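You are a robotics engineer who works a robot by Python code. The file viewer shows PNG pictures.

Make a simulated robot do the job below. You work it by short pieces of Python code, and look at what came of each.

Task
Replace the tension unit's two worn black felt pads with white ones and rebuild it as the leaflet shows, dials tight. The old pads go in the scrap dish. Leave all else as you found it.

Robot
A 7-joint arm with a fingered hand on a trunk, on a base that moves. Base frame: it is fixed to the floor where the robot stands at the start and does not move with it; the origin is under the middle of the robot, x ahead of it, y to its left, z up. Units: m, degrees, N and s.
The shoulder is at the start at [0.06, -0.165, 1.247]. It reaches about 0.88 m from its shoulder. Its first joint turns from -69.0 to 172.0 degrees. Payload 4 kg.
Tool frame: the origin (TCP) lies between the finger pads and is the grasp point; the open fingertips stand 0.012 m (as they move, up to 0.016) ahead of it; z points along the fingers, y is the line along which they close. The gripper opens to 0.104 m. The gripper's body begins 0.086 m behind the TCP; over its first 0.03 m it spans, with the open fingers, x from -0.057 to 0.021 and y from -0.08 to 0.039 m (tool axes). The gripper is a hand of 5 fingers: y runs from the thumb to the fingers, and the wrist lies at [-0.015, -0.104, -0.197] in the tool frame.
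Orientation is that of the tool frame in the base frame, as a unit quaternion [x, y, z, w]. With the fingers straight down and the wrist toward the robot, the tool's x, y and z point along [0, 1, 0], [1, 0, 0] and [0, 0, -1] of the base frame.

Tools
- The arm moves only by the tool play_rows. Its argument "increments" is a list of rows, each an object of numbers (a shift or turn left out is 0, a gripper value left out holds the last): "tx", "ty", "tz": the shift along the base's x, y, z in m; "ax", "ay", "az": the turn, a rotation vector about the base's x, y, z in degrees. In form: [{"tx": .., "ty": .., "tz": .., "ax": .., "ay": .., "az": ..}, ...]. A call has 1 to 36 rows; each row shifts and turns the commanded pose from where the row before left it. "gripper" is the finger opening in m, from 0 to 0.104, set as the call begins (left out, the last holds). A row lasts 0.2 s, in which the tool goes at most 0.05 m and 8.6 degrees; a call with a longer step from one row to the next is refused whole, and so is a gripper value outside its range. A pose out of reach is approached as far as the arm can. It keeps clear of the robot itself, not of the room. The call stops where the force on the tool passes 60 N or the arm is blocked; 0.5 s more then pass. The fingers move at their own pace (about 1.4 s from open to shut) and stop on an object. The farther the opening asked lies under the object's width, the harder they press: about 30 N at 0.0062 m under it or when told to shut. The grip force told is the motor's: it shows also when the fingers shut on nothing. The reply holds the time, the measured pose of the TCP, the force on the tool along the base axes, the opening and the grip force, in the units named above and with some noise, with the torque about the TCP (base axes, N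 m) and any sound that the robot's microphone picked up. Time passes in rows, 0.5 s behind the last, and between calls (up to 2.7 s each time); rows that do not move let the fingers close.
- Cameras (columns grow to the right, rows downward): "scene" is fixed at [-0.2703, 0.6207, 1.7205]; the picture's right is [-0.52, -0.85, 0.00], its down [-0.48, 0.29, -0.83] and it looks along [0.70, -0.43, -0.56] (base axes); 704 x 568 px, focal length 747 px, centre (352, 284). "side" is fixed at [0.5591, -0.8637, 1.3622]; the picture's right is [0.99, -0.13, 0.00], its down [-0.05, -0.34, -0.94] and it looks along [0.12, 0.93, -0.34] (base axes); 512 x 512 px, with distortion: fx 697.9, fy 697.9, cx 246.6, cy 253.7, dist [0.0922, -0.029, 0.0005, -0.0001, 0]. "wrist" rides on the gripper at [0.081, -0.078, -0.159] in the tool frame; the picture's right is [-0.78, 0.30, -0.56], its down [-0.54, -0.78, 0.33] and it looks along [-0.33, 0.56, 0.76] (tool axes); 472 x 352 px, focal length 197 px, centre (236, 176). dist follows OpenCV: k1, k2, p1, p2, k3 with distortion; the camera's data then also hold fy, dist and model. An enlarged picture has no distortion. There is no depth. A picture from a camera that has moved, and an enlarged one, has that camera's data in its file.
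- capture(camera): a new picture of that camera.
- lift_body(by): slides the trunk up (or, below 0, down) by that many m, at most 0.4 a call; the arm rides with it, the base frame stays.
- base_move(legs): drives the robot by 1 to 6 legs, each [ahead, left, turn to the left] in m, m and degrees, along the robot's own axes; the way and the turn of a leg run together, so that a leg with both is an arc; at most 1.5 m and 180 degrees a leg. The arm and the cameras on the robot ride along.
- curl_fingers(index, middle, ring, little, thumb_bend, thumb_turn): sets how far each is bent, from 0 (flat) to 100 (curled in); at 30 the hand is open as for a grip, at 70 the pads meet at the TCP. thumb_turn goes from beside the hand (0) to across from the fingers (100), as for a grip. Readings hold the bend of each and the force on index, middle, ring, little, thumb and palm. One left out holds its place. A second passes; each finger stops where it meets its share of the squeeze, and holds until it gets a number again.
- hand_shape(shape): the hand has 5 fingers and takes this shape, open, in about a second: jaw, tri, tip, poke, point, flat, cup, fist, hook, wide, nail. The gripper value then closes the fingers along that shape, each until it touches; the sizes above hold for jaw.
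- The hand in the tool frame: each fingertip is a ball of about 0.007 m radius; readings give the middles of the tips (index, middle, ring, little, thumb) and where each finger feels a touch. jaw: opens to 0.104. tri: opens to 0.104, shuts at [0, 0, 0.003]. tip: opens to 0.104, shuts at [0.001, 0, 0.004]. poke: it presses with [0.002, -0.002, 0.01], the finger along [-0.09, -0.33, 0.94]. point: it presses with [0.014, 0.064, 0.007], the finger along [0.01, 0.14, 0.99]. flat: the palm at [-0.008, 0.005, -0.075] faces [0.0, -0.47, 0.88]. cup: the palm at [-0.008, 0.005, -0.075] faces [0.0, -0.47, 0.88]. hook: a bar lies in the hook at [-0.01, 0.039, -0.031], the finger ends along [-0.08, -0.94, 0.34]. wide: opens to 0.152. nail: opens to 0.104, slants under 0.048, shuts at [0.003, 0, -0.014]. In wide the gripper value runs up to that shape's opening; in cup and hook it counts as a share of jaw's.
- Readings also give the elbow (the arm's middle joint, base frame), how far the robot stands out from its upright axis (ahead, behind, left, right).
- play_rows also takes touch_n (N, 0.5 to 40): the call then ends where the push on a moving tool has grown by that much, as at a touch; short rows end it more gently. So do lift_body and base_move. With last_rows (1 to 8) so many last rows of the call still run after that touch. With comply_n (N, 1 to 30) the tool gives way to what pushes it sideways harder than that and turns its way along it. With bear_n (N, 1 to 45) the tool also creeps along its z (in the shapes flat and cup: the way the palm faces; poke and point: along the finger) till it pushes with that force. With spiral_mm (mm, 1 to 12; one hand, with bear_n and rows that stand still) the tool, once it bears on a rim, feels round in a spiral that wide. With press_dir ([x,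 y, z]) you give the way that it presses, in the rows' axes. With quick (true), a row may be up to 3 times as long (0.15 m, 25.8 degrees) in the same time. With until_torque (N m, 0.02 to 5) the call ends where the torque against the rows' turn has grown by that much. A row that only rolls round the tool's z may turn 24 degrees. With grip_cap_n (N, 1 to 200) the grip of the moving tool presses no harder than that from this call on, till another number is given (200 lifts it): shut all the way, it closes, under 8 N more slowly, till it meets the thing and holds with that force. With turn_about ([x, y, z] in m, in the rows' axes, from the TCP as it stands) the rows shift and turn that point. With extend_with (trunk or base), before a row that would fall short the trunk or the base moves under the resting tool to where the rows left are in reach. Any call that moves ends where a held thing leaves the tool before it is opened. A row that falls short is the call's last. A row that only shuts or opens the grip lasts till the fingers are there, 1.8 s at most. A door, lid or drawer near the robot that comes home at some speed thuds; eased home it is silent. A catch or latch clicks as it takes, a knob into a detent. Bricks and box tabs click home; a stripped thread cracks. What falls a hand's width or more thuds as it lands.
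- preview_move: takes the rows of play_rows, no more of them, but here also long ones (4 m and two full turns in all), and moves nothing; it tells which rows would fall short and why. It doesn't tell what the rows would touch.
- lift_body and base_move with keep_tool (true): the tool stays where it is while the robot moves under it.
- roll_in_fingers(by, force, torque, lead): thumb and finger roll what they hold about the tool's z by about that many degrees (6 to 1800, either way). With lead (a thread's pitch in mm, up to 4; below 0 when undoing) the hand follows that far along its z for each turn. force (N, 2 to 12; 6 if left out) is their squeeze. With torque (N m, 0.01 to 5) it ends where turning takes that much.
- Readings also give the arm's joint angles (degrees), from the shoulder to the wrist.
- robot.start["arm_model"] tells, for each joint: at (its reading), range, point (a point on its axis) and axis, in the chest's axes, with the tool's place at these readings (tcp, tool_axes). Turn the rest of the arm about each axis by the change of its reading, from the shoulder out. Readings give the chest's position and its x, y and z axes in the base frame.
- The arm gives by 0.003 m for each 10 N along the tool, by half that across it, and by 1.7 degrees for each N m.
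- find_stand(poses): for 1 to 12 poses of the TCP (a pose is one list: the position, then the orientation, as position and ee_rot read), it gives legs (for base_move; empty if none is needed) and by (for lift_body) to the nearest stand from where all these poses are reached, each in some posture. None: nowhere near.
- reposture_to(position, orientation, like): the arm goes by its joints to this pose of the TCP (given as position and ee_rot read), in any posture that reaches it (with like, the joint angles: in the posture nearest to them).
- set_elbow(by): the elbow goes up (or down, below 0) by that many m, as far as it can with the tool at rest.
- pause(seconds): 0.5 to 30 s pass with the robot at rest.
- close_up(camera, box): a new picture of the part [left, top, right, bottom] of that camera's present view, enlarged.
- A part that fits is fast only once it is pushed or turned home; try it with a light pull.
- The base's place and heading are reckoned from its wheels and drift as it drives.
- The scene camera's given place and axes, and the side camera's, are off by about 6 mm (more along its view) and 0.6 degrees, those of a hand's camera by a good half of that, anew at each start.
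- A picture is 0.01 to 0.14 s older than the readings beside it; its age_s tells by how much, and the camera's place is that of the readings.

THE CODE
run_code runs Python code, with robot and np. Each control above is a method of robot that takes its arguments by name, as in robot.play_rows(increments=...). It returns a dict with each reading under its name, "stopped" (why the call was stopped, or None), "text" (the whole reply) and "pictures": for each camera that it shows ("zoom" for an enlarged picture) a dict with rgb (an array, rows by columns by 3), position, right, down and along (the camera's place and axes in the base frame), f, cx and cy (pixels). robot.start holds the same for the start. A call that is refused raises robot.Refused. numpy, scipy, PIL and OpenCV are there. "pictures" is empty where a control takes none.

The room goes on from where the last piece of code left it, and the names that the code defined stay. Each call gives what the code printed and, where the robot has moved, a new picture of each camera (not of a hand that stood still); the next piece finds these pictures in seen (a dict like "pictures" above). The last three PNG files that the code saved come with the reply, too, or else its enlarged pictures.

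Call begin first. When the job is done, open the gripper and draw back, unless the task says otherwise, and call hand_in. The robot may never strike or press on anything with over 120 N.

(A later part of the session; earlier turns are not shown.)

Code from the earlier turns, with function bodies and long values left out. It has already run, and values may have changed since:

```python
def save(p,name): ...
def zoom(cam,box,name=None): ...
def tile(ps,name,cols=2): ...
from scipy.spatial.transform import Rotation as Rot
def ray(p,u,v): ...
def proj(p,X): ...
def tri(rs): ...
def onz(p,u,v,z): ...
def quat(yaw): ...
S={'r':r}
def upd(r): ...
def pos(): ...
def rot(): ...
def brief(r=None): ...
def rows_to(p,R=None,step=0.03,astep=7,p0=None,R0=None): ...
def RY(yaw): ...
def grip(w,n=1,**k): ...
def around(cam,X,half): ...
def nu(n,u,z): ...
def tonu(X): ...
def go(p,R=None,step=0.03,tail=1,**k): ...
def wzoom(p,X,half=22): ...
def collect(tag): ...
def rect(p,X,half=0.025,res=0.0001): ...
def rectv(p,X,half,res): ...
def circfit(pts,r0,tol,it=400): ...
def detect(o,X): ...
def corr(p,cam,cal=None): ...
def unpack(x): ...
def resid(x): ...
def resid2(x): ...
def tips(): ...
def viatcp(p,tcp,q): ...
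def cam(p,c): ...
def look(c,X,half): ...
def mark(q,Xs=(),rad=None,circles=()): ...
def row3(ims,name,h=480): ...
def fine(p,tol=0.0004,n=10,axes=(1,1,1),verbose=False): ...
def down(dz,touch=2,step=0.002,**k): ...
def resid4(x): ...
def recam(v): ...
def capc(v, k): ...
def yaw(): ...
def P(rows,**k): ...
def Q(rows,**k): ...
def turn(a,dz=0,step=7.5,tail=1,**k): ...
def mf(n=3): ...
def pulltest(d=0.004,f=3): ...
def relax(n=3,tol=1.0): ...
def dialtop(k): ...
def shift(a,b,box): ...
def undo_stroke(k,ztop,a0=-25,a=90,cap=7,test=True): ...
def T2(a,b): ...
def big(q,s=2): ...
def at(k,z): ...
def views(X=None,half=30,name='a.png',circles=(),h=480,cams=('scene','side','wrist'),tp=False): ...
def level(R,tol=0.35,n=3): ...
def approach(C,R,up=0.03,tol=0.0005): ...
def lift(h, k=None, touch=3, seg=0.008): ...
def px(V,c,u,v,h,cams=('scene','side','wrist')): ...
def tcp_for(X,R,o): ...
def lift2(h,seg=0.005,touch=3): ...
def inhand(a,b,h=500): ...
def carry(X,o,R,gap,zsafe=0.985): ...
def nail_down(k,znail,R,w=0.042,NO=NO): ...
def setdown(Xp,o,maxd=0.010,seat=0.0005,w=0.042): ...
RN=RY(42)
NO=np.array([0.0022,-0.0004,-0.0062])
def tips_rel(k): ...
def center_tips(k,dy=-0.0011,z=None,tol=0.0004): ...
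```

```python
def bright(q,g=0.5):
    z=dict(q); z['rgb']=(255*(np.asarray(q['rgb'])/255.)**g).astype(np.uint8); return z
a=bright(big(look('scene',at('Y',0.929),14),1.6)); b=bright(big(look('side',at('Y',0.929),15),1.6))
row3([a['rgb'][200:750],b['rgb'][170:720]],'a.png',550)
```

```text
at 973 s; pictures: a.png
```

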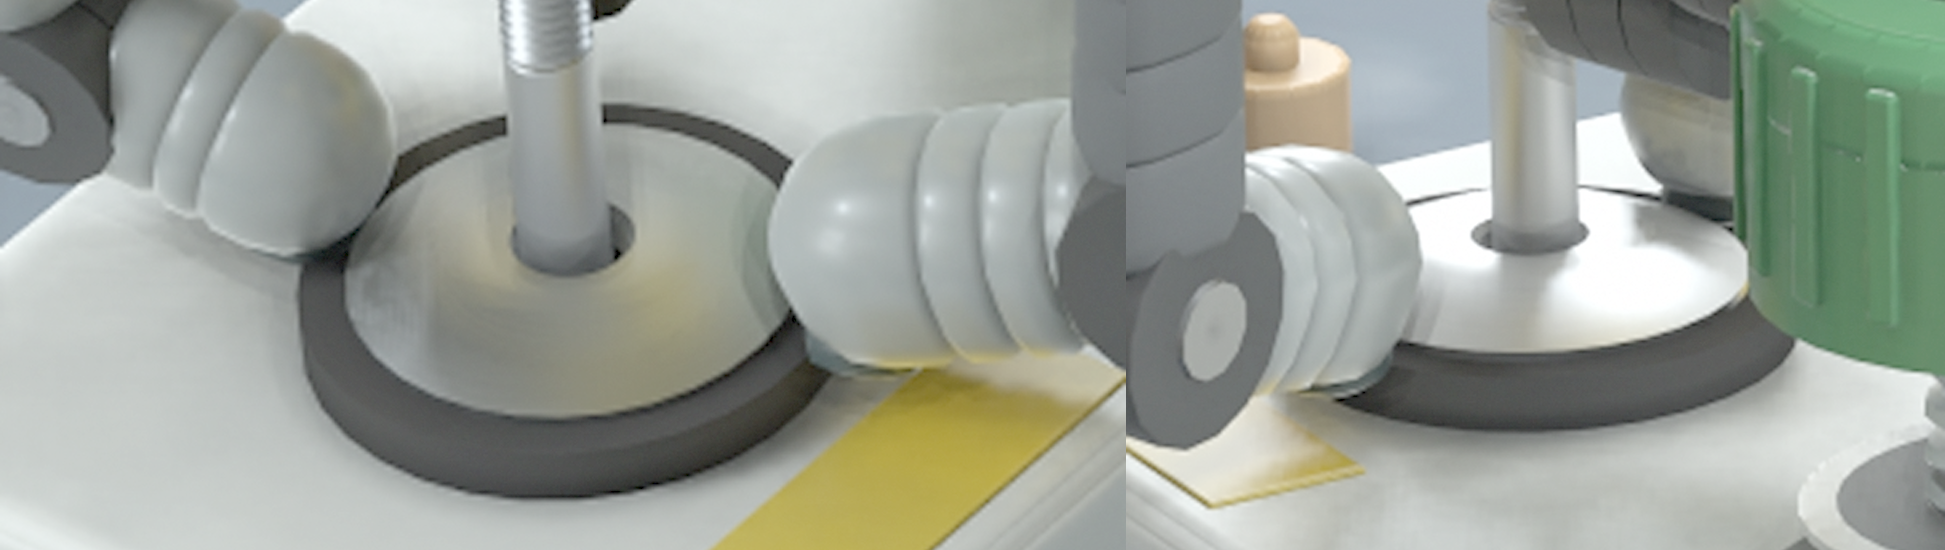

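```python
r=P([{}]*4,bear_n=3); brief(); print(S['r'].get('touch'))
r=P([{}]*6,gripper=0.0,grip_cap_n=5,bear_n=3); brief(); print(S['r'].get('touch'),tips_rel('Y'))
a=bright(big(look('scene',at('Y',0.929),14),1.6)); b=bright(big(look('side',at('Y',0.929),15),1.6))
row3([a['rgb'][200:750],b['rgb'][170:720]],'a.png',550)
```

```text
p [0.6352 0.2236 0.9169] F [-0.5, -0.7, 3.7] T [0.02, -0.02, 0.03] w 0.0264 g 0.1 ff [2.6, 0.0, 0.0, 0.0, 0.9, 0.0] tips [0.0019, 0.0194, -0.0143] [0.002, -0.0208, -0.0151]
[[0.0058, 0.016, -0.007], None, None, None, [-0.0024, -0.0146, -0.0062]]
p [0.6354 0.2236 0.917 ] F [0.6, 1.9, 1.9] T [0.01, -0.01, -0.03] w 0.0246 g 5.1 ff [6.3, 0.0, 0.0, 0.1, 4.5, 0.0] tips [0.003, 0.0196, -0.0142] [0.0019, -0.0195, -0.0151]
[[0.0033, 0.0148, -0.0071], None, None, None, [0.0033, -0.0153, -0.0075]] [array([ 1.3, 19.9, -4.2]), array([  0.2, -19.2,  -5.1])]
at 976 s; pictures: scene, wrist, side, a.png
```

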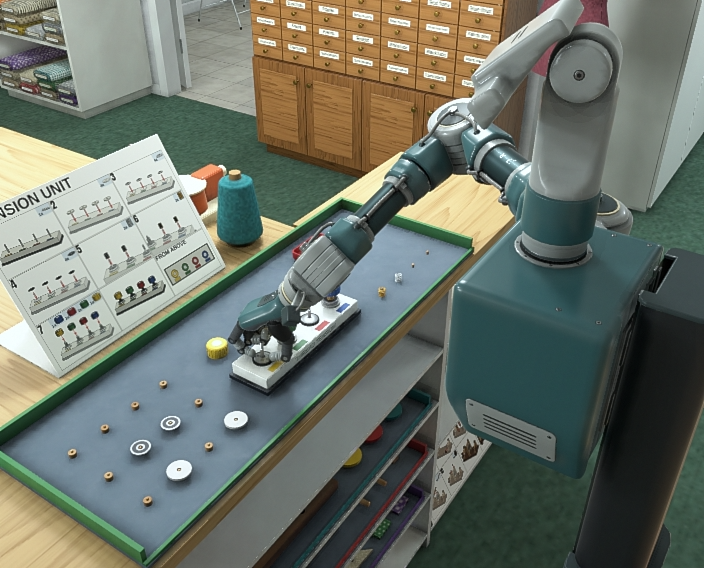

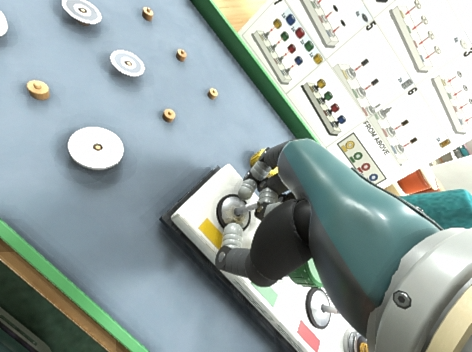

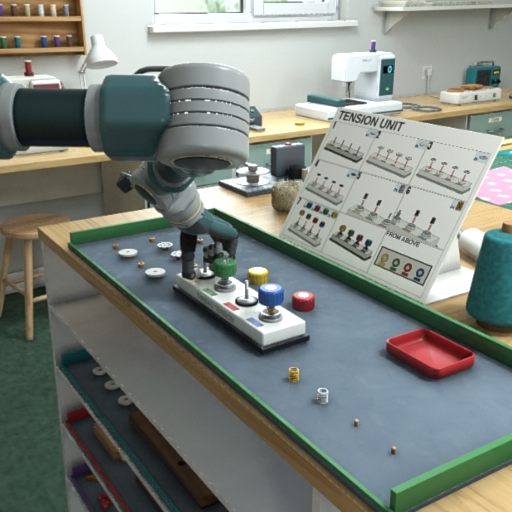

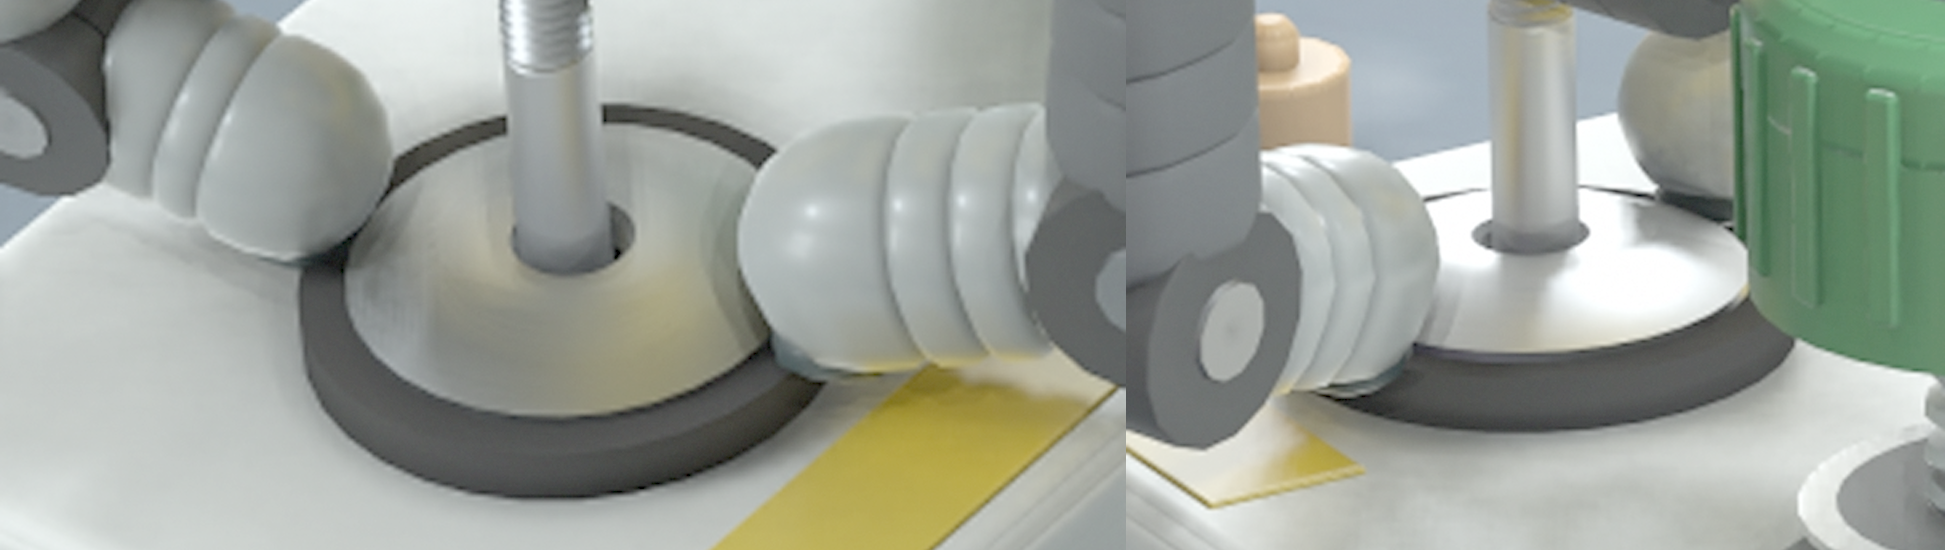

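```python
r=P([{'tz':0.001}]*7+[{}]); print(mf()); brief(); print(S['r'].get('touch'))
def close2(X,name='a.png'):
    a=bright(big(look('scene',X,14),1.6),0.6); b=bright(big(look('side',X,15),1.6),0.6)
    row3([a['rgb'][180:730],b['rgb'][135:685]],name,550)
close2(at('Y',0.931))
```

```text
STOPPED: stopped in row 5: the held thing left the tool; the commanded pose is now the measured one
[ 3.58  2.61 -0.23]
p [0.6358 0.2221 0.9202] F [0.2, 0.6, 0.3] T [-0.01, -0.01, 0.03] w 0.0188 g 4.6 ff [0.0, 0.0, 0.0, 0.0, 0.0, 0.1] tips [0.0032, 0.0149, -0.0148] [0.0027, -0.0152, -0.0161]
None
at 978 s; pictures: scene, wrist, side, a.png
```

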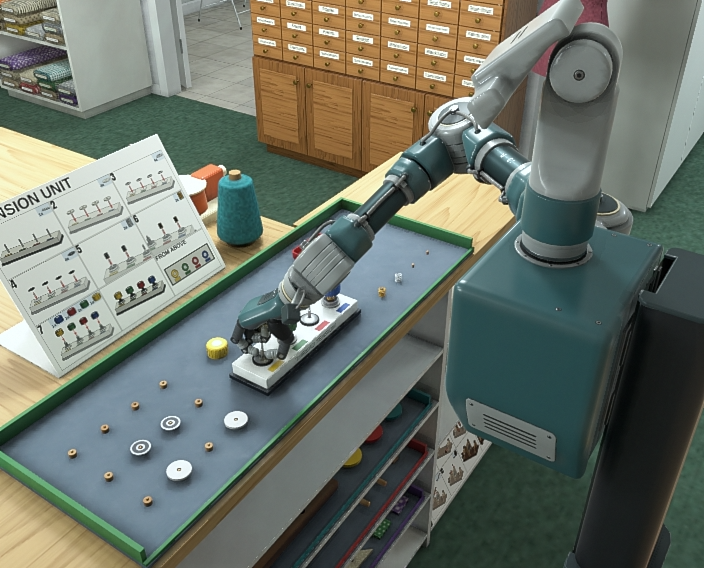

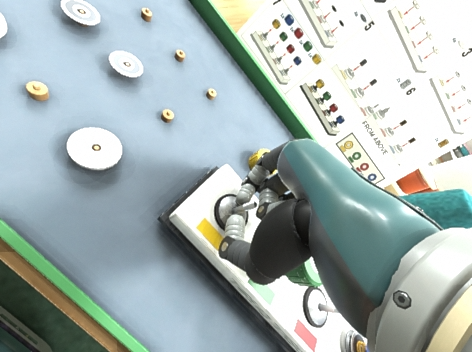

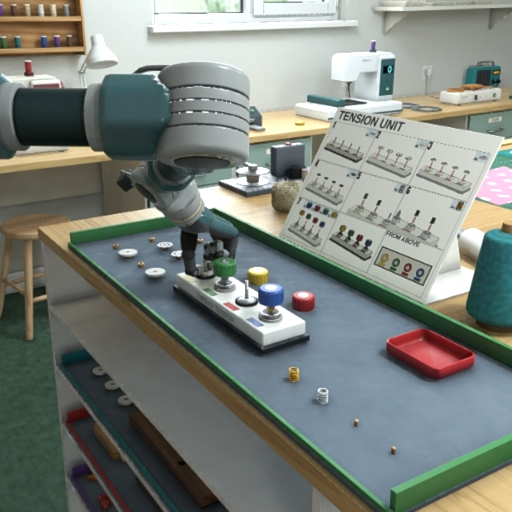

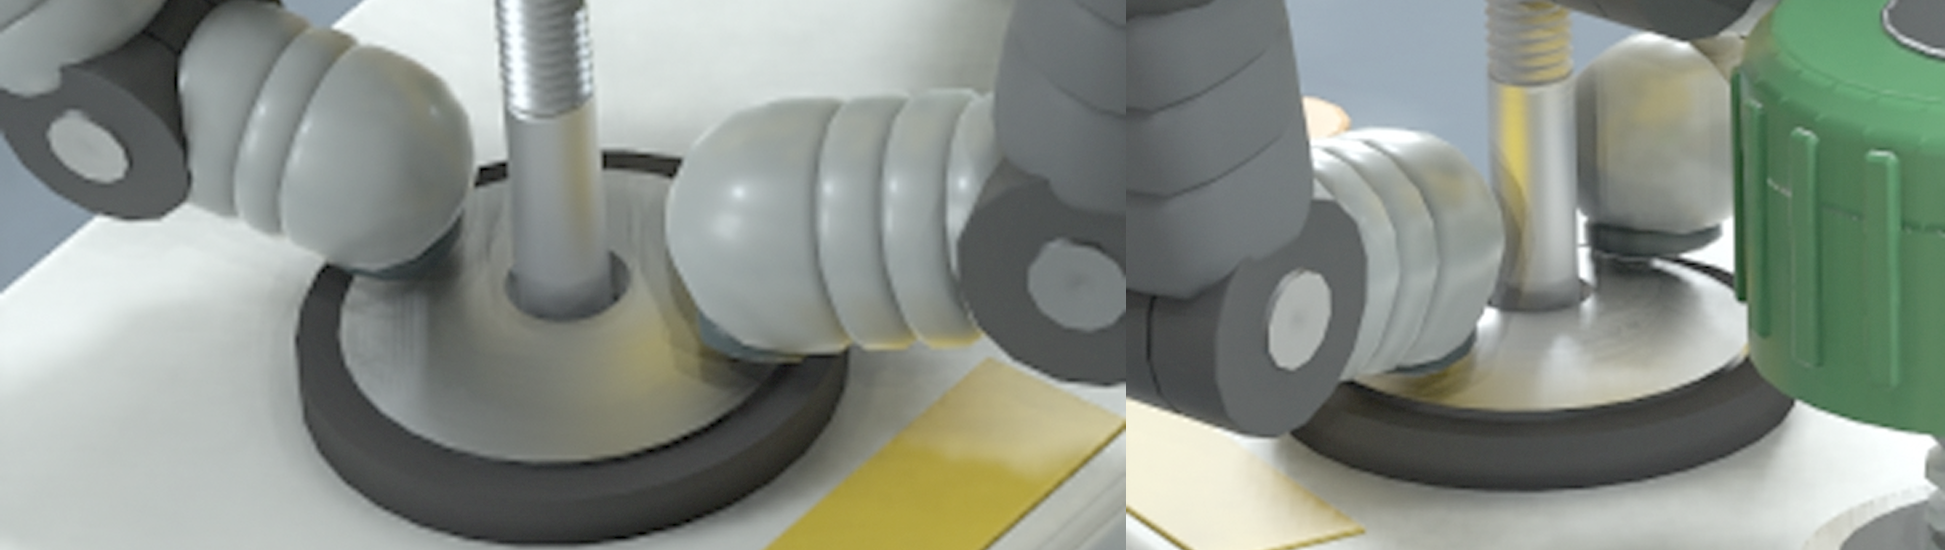

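```python
def land(k,w=0.0275,dy=-0.0005,bear=6):
    P([{'tz':0.001}]*3); grip(w,2); center_tips(k,dy=dy); print('hover',tips_rel(k),pos()[2])
    r=Q([{'tz':-0.0005}]*20,touch_n=1.5); 
    r=P([{}]*6,bear_n=bear); brief(); print(S['r'].get('touch'),tips_rel(k))
land('Y'); close2(at('Y',0.930),'b.png')
r=P([{}]*6,gripper=0.0,grip_cap_n=10,bear_n=6); brief(); print(S['r'].get('touch'),tips_rel('Y'))
close2(at('Y',0.930))
```

```text
hover [array([ 0.9, 20.4, -9.4]), array([ -0.4, -21.9, -11.4])] 0.9229
p [0.6353 0.2239 0.9179] F [0.1, 0.2, 7.3] T [0.02, 0.01, 0.02] w 0.0273 g 0.0 ff [3.6, 0.1, 0.0, 0.1, 3.0, 0.1] tips [0.0019, 0.0205, -0.0144] [0.0016, -0.0218, -0.0152]
[[0.0031, 0.0163, -0.0069], None, None, None, [-0.0019, -0.016, -0.008]] [array([ 0.5, 20.9, -5.3]), array([  0.2, -21.4,  -6.1])]
p [0.635  0.2253 0.9179] F [2.0, -0.1, 8.6] T [0.08, 0.0, -0.02] w 0.0206 g 10.1 ff [13.0, 0.2, 0.0, 0.1, 9.4, 0.1] tips [0.0034, 0.0161, -0.0149] [0.0016, -0.0178, -0.0143]
[[0.0053, 0.0106, -0.0095], None, None, None, [0.0021, -0.0132, -0.0068]] [array([ 3.2, 17.2, -5.8]), array([  1.4, -16.7,  -5.2])]
at 991 s; pictures: scene, wrist, side, b.png, a.png
```

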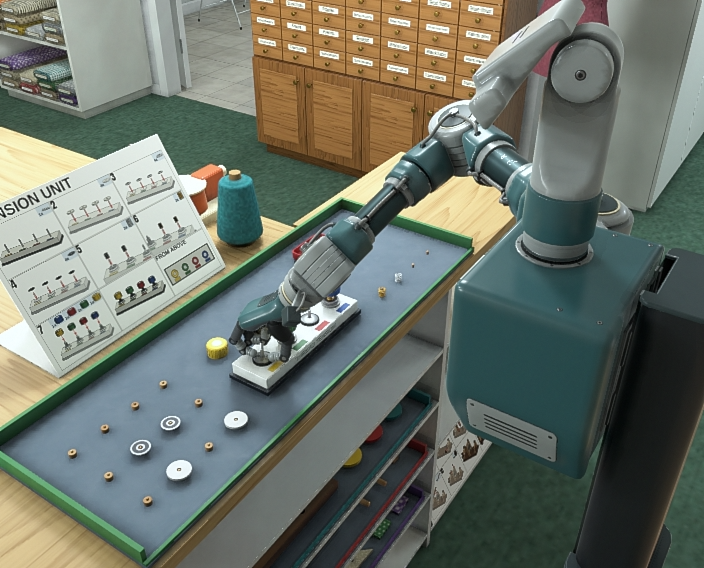

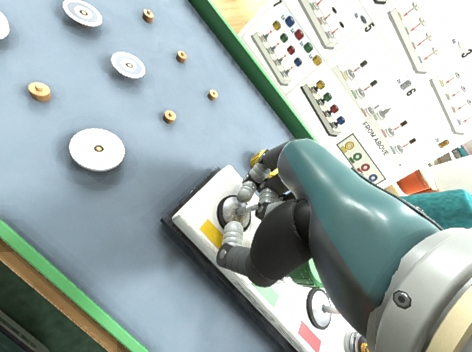

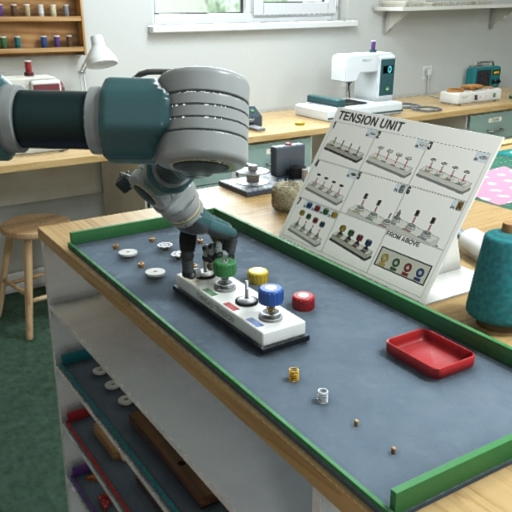

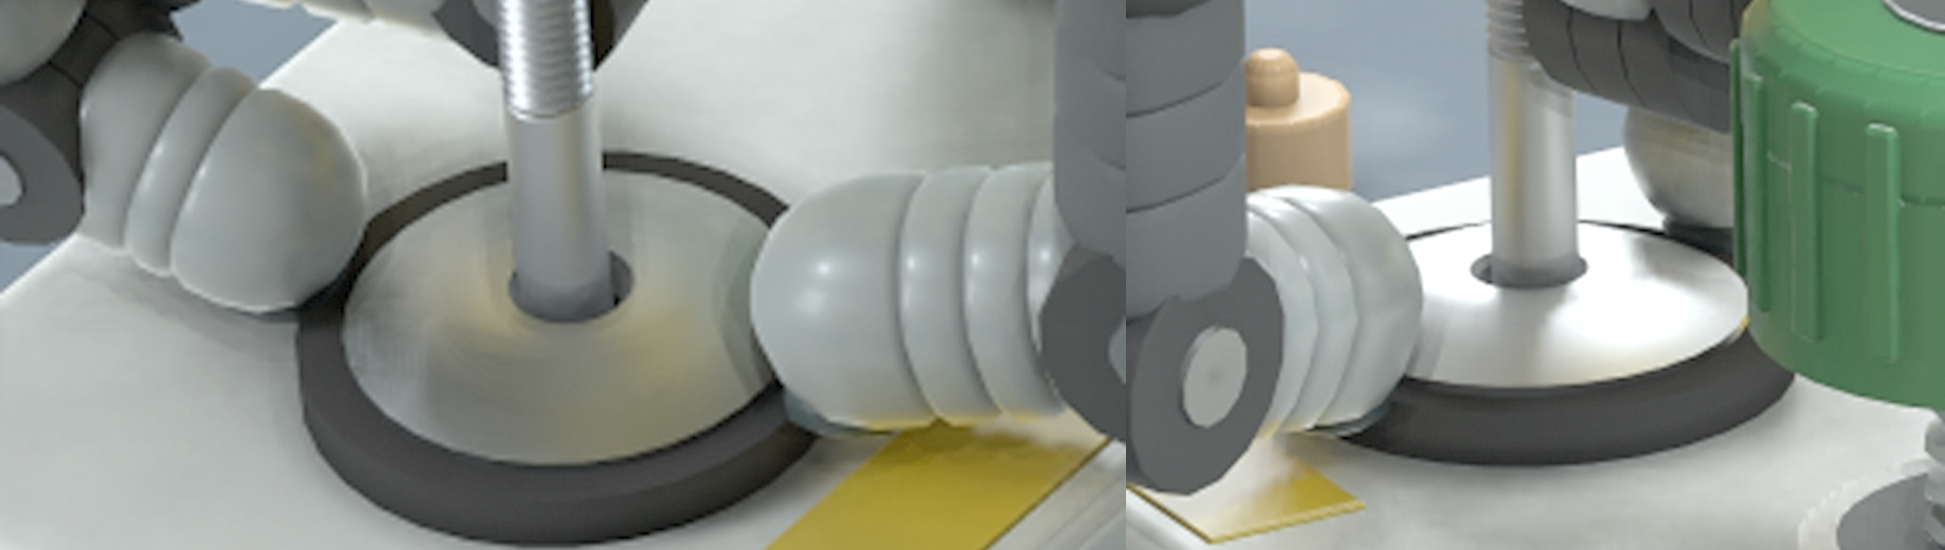

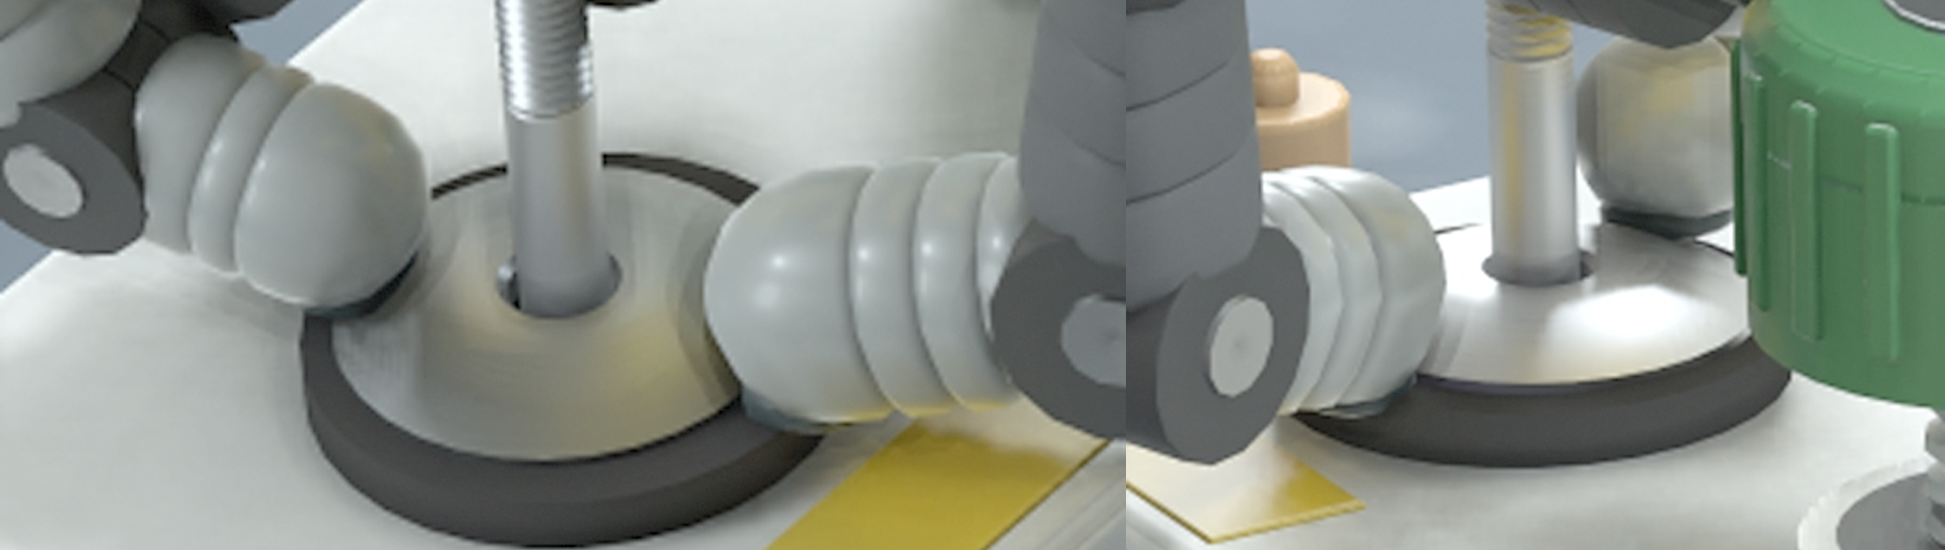

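```python
grip(0.028,2); P([{'tz':0.001}]*5+[{}])
def RYT(yw,th,ph=0): return RY(yw)*Rot.from_euler('y',-th,degrees=True)*Rot.from_euler('x',ph,degrees=True)
def center_nails(X,dx=0.0,dy=-0.0005,tol=0.0004):
    for it in range(2):
        ft=np.array(S['r']['fingertips']); m=(ft[0]+ft[4])/2
        C=np.array(X)-rot().apply([m[0]+dx,m[1]-dy,-0.007]); C[2]=pos()[2]
        e=fine(C,tol=tol,n=8,axes=(1,1,0))
        if np.linalg.norm(e[:2])<tol: break
R=RYT(42,6)
C=tcp_for(at('Y',0.932),R,[0.004,0,-0.0062]); go(C,R,step=0.002); level(R)
center_nails(at('Y',0),dx=0.002); print(tips_rel('Y'),mf())
r=Q([{'tz':-0.0005}]*20,touch_n=1.5); r=P([{}]*6,bear_n=4); brief(); print(S['r'].get('touch'),tips_rel('Y'))
close2(at('Y',0.930),'b.png')
r=P([{}]*6,gripper=0.0,grip_cap_n=5,bear_n=4); brief(); print(S['r'].get('touch'),tips_rel('Y'))
close2(at('Y',0.930))
```

```text
[array([ -2.2,  21.1, -11.3]), array([ -3. , -21.8, -14.2])] [ 0.49 -0.51  0.03]
p [0.6369 0.2222 0.9161] F [0.0, -1.3, 3.5] T [-0.04, 0.12, -0.06] w 0.0291 g 0.0 ff [0.3, 0.7, 0.0, 0.1, 3.1, 0.0] tips [0.0011, 0.0208, -0.0144] [0.002, -0.0227, -0.0158]
[[-0.0009, 0.0171, -0.0077], [-0.0025, 0.0007, -0.0402], None, None, [0.0065, -0.0185, -0.0085]] [array([-1.5, 21.4, -3.2]), array([ -0.6, -22.1,  -4.6])]
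p [0.6373 0.2224 0.9162] F [2.0, -1.3, 3.7] T [-0.01, 0.11, -0.02] w 0.0257 g 4.7 ff [5.1, 1.9, 0.1, 0.1, 6.4, 0.1] tips [0.0022, 0.0206, -0.0125] [0.0019, -0.0202, -0.0163]
[[-0.0005, 0.0154, -0.0071], [-0.0032, 0.0003, -0.0371], None, None, [0.0042, -0.0174, -0.0084]] [array([-0.5, 21.6, -1.3]), array([ -0.8, -19.2,  -5.1])]
at 1005 s; pictures: scene, wrist, side, b.png, a.png
```

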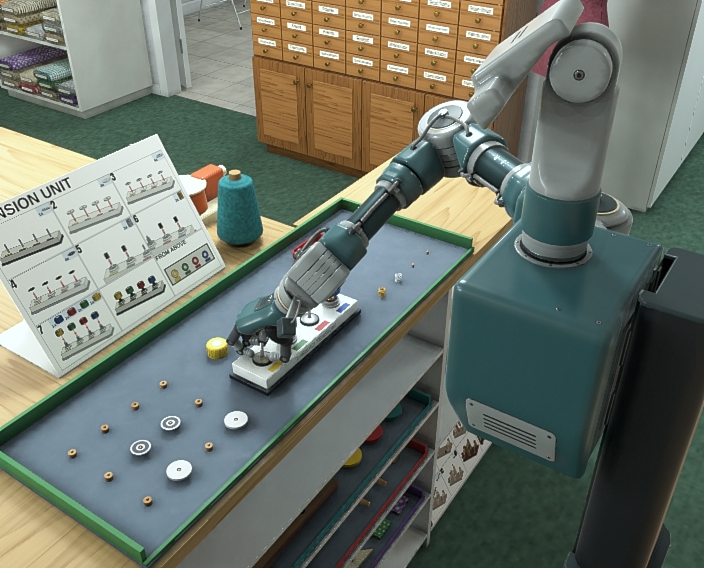

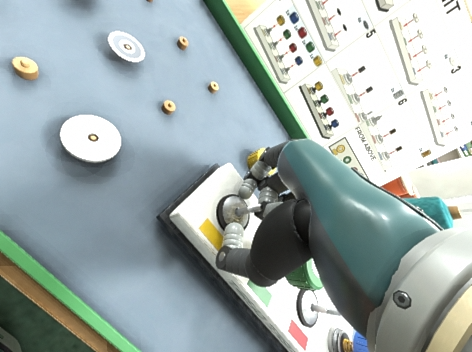

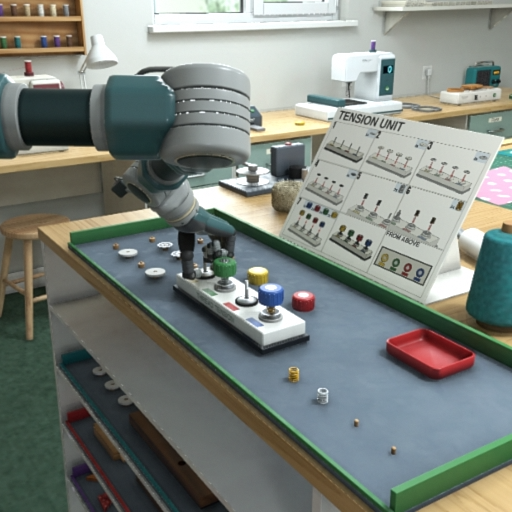

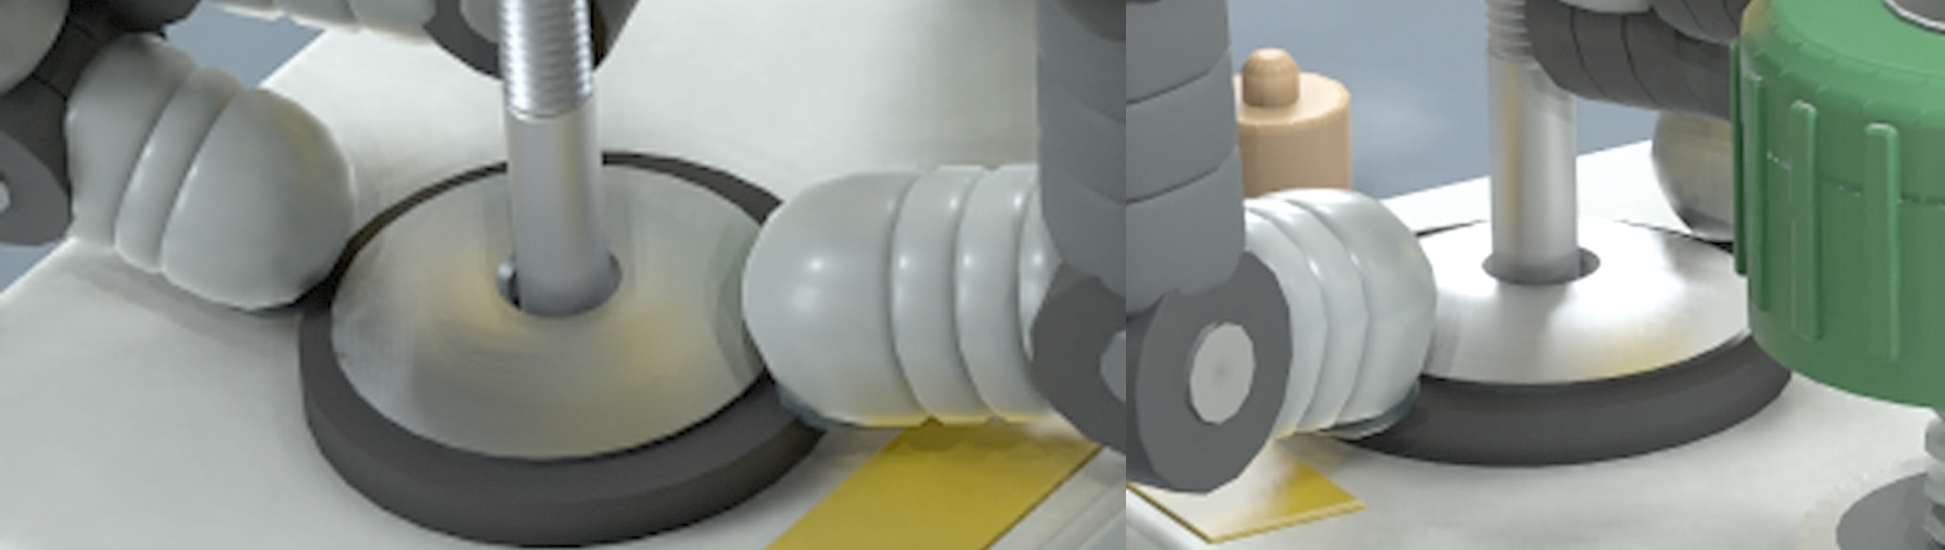

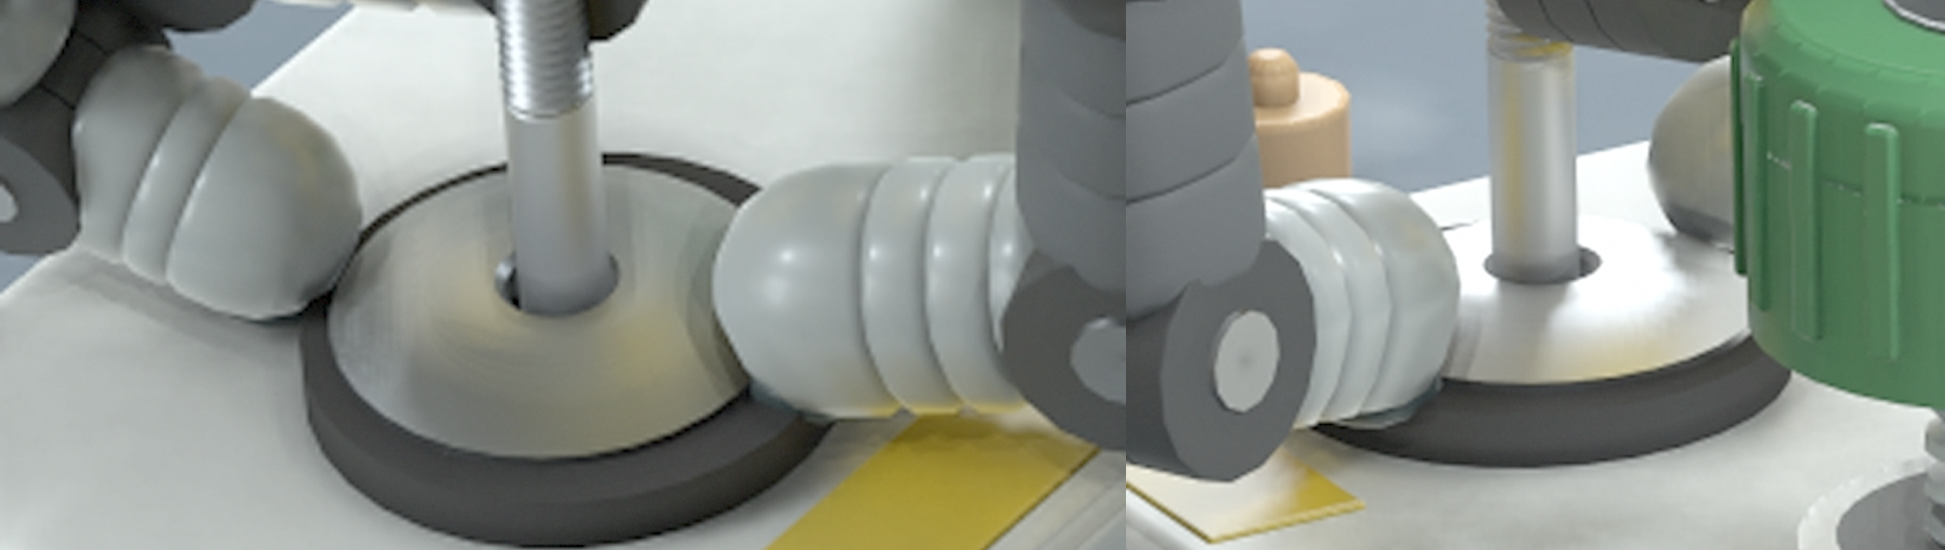

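```python
grip(0.030,2); P([{'tz':0.001}]*5+[{}])
R=RYT(42,2.5)
C=tcp_for(at('Y',0.9315),R,[0.0035,0,-0.0062]); go(C,R,step=0.002); level(R); grip(0.0265,2)
center_nails(at('Y',0),dx=0.0012,dy=-0.0005); print(tips_rel('Y'),mf())
r=Q([{'tz':-0.0005}]*20,touch_n=1.5); r=P([{}]*6,bear_n=4); brief(); print(S['r'].get('touch'),tips_rel('Y'))
close2(at('Y',0.930),'b.png')
r=P([{}]*8,bear_n=14); brief(); print(S['r'].get('touch'),tips_rel('Y'))
close2(at('Y',0.930))
```

```text
[array([ -0.5,  21.3, -14.9]), array([ -1.1, -20.4, -15.1])] [-0.06 -0.01  0.15]
p [0.6359 0.2221 0.9171] F [0.0, 1.5, 3.1] T [0.07, 0.0, 0.03] w 0.027 g 0.0 ff [3.4, 0.1, 0.0, 0.0, 1.0, 0.1] tips [0.0024, 0.02, -0.0139] [0.0018, -0.0206, -0.0148]
[[-0.0005, 0.0156, -0.0076], None, None, None, [-0.0012, -0.0173, -0.0079]] [array([-0.3, 19.8, -3.9]), array([ -0.9, -20.8,  -4.8])]
p [0.6379 0.224  0.9175] F [-1.3, -2.4, 15.1] T [-0.05, 0.04, 0.0] w 0.0265 g 0.0 ff [6.1, 0.0, 0.0, 0.0, 9.3, 0.0] tips [0.0024, 0.02, -0.0139] [0.0018, -0.0206, -0.0148]
[[-0.0005, 0.0149, -0.0083], None, None, None, [0.0001, -0.0187, -0.0081]] [array([-0.2, 22.5, -4.3]), array([ -0.8, -18.1,  -5.2])]
at 1021 s; pictures: scene, wrist, side, b.png, a.png
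```

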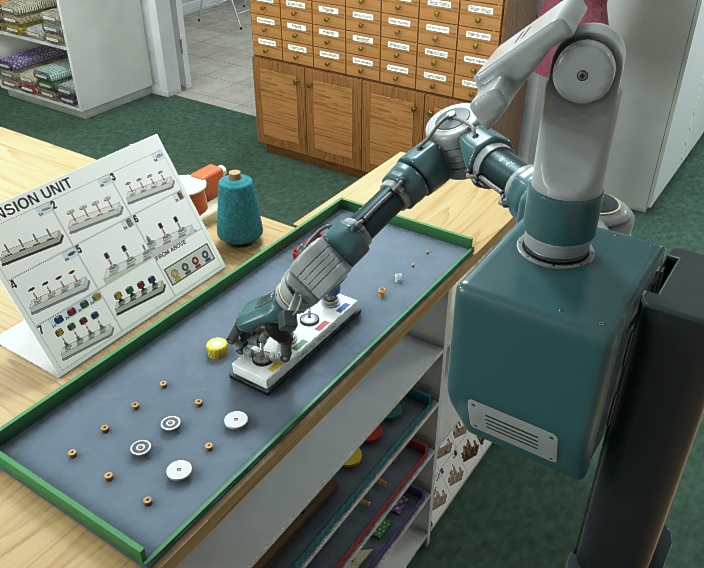

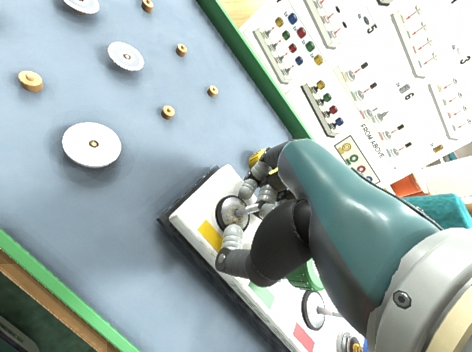

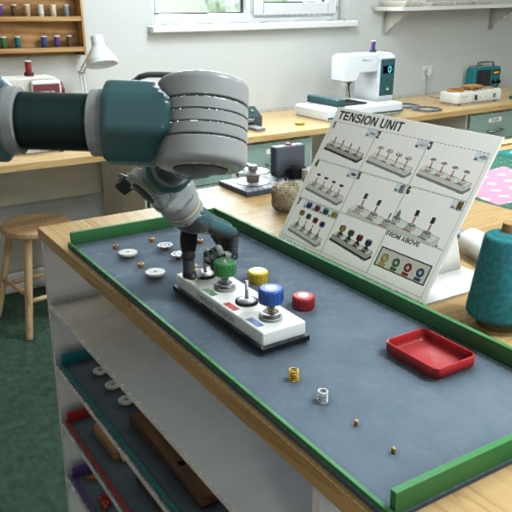

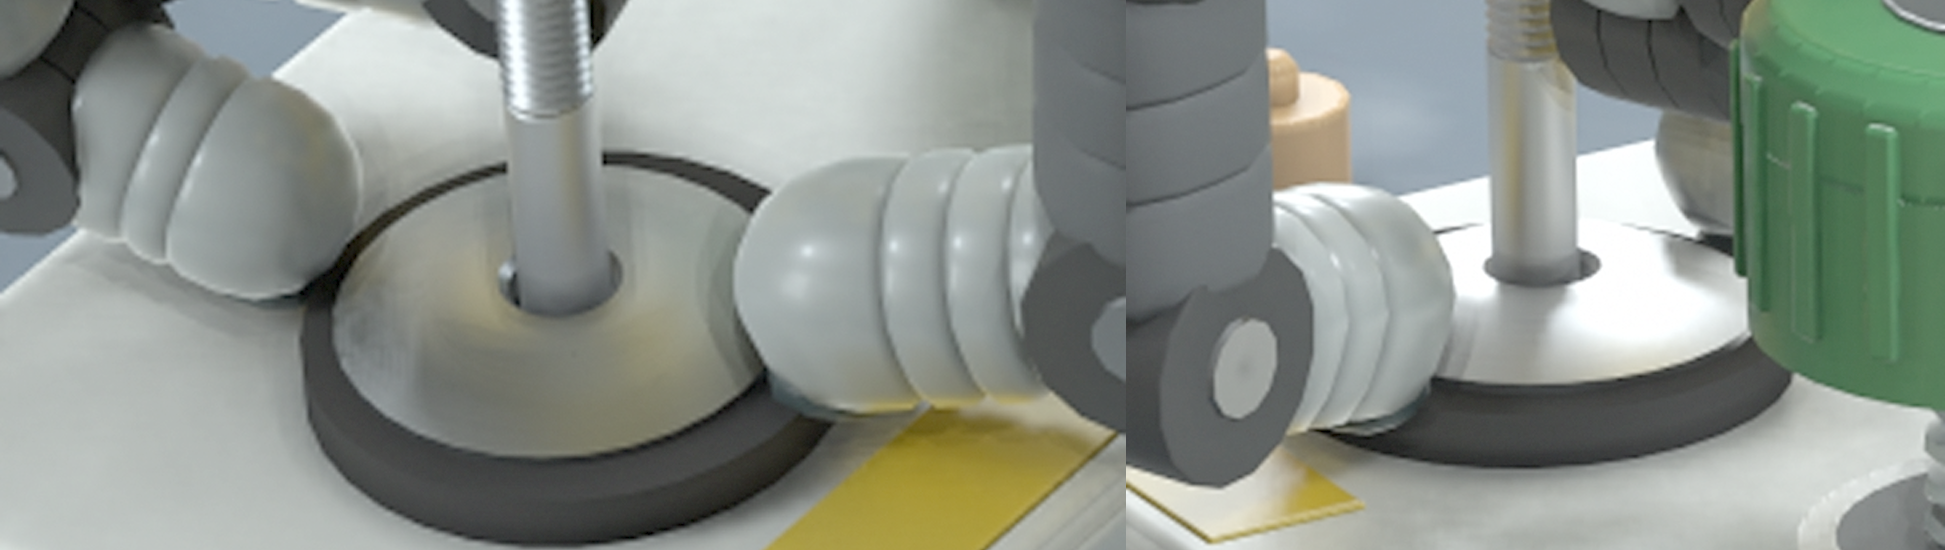

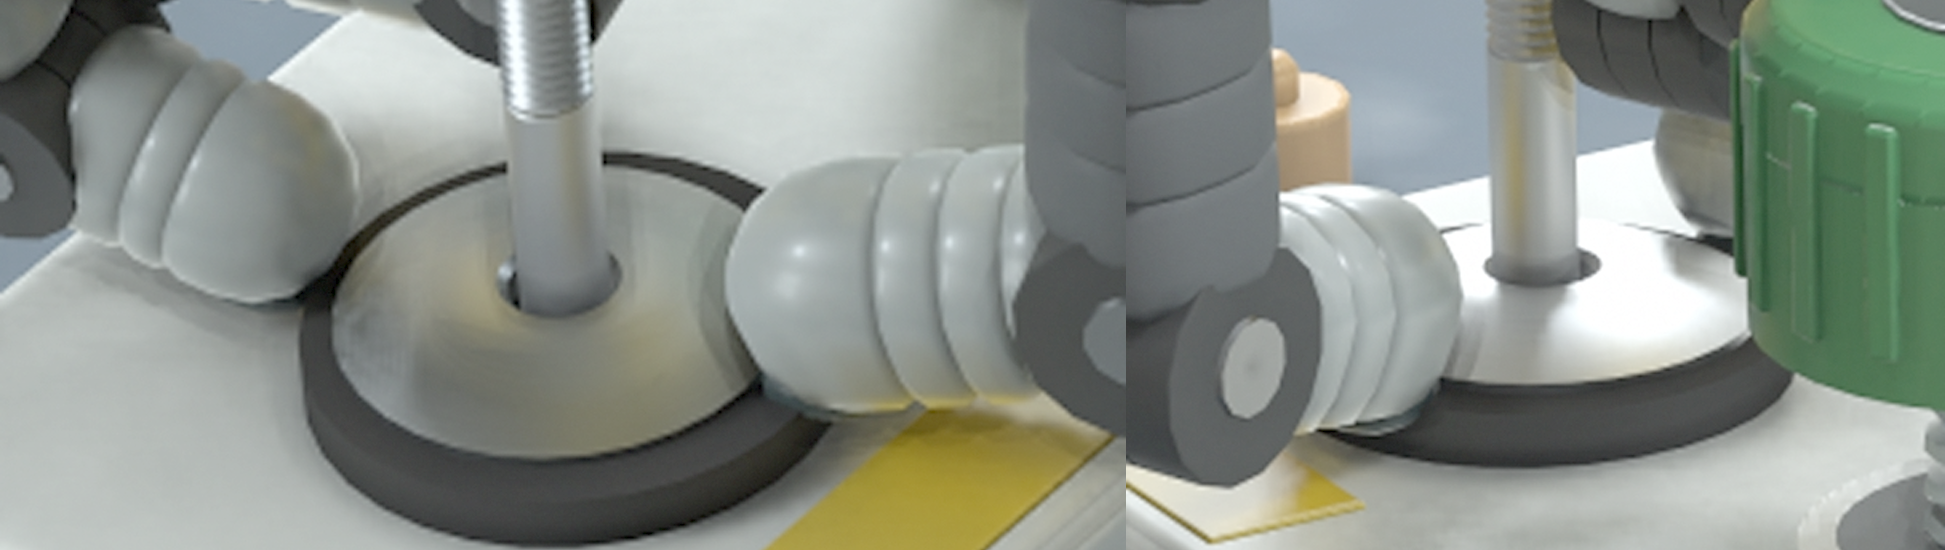

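```python
r=P([{}]*8,bear_n=3); brief()
r=P([{}]*8,gripper=0.0,grip_cap_n=3,bear_n=3); brief(); print(S['r'].get('touch'),tips_rel('Y'))
close2(at('Y',0.930),'b.png')
for i in range(8):
    r=P([{'tz':0.0006},{},{}]); print(round(pos()[2],4),r.get('mean force'),r['width'],r['finger forces'],r.get('touch'))
    if r['stopped'] or r['finger forces'][0]<0.5: break
close2(at('Y',0.930))
```

```text
p [0.6369 0.2212 0.9173] F [-0.3, 0.2, 3.4] T [-0.04, 0.04, 0.01] w 0.0267 g 0.1 ff [0.0, 0.0, 0.0, 0.0, 3.1, 0.0] tips [0.0013, 0.021, -0.0144] [0.0018, -0.0206, -0.0148]
STOPPED: stopped in row 6: the held thing left the tool; the commanded pose is now the measured one
p [0.637  0.2214 0.9172] F [1.1, 0.7, 1.5] T [0.0, -0.03, 0.0] w 0.0247 g 3.1 ff [2.9, 0.1, 0.0, 0.0, 1.7, 0.1] tips [0.0018, 0.0187, -0.0134] [0.0014, -0.0205, -0.0153]
[[0.0061, 0.0151, -0.0073], None, None, None, [0.0034, -0.0146, -0.0079]] [array([-2.2, 18.8, -3.4]), array([ -2.6, -20.4,  -5.3])]
0.9184 [-0.09, -0.07, 1.11] 0.0215 [2.2, 0.0, 0.0, 0.0, 1.7, 0.0] [[0.0058, 0.0129, -0.0077], None, None, None, [0.0029, -0.0138, -0.0076]]
0.9184 [-1.33, -0.66, 1.26] 0.0212 [2.4, 0.0, 0.0, 0.0, 3.3, 0.0] [[0.006, 0.0128, -0.008], None, None, None, [0.0038, -0.0136, -0.006]]
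0.9188 [-2.34, -1.6, 0.52] 0.0201 [1.5, 0.1, 0.0, 0.0, 4.1, 0.1] [[0.0062, 0.0116, -0.0086], None, None, None, [0.004, -0.0142, -0.0072]]
STOPPED: stopped in row 3: the held thing left the tool; the commanded pose is now the measured one
0.9207 [-0.57, 0.52, 0.64] 0.0122 [3.0, 0.1, 0.2, 0.0, 0.8, 0.0] [[0.0076, 0.0087, -0.0056], None, None, None, [0.0024, -0.0113, -0.0073]]
at 1028 s; pictures: scene, wrist, side, b.png, a.png
```

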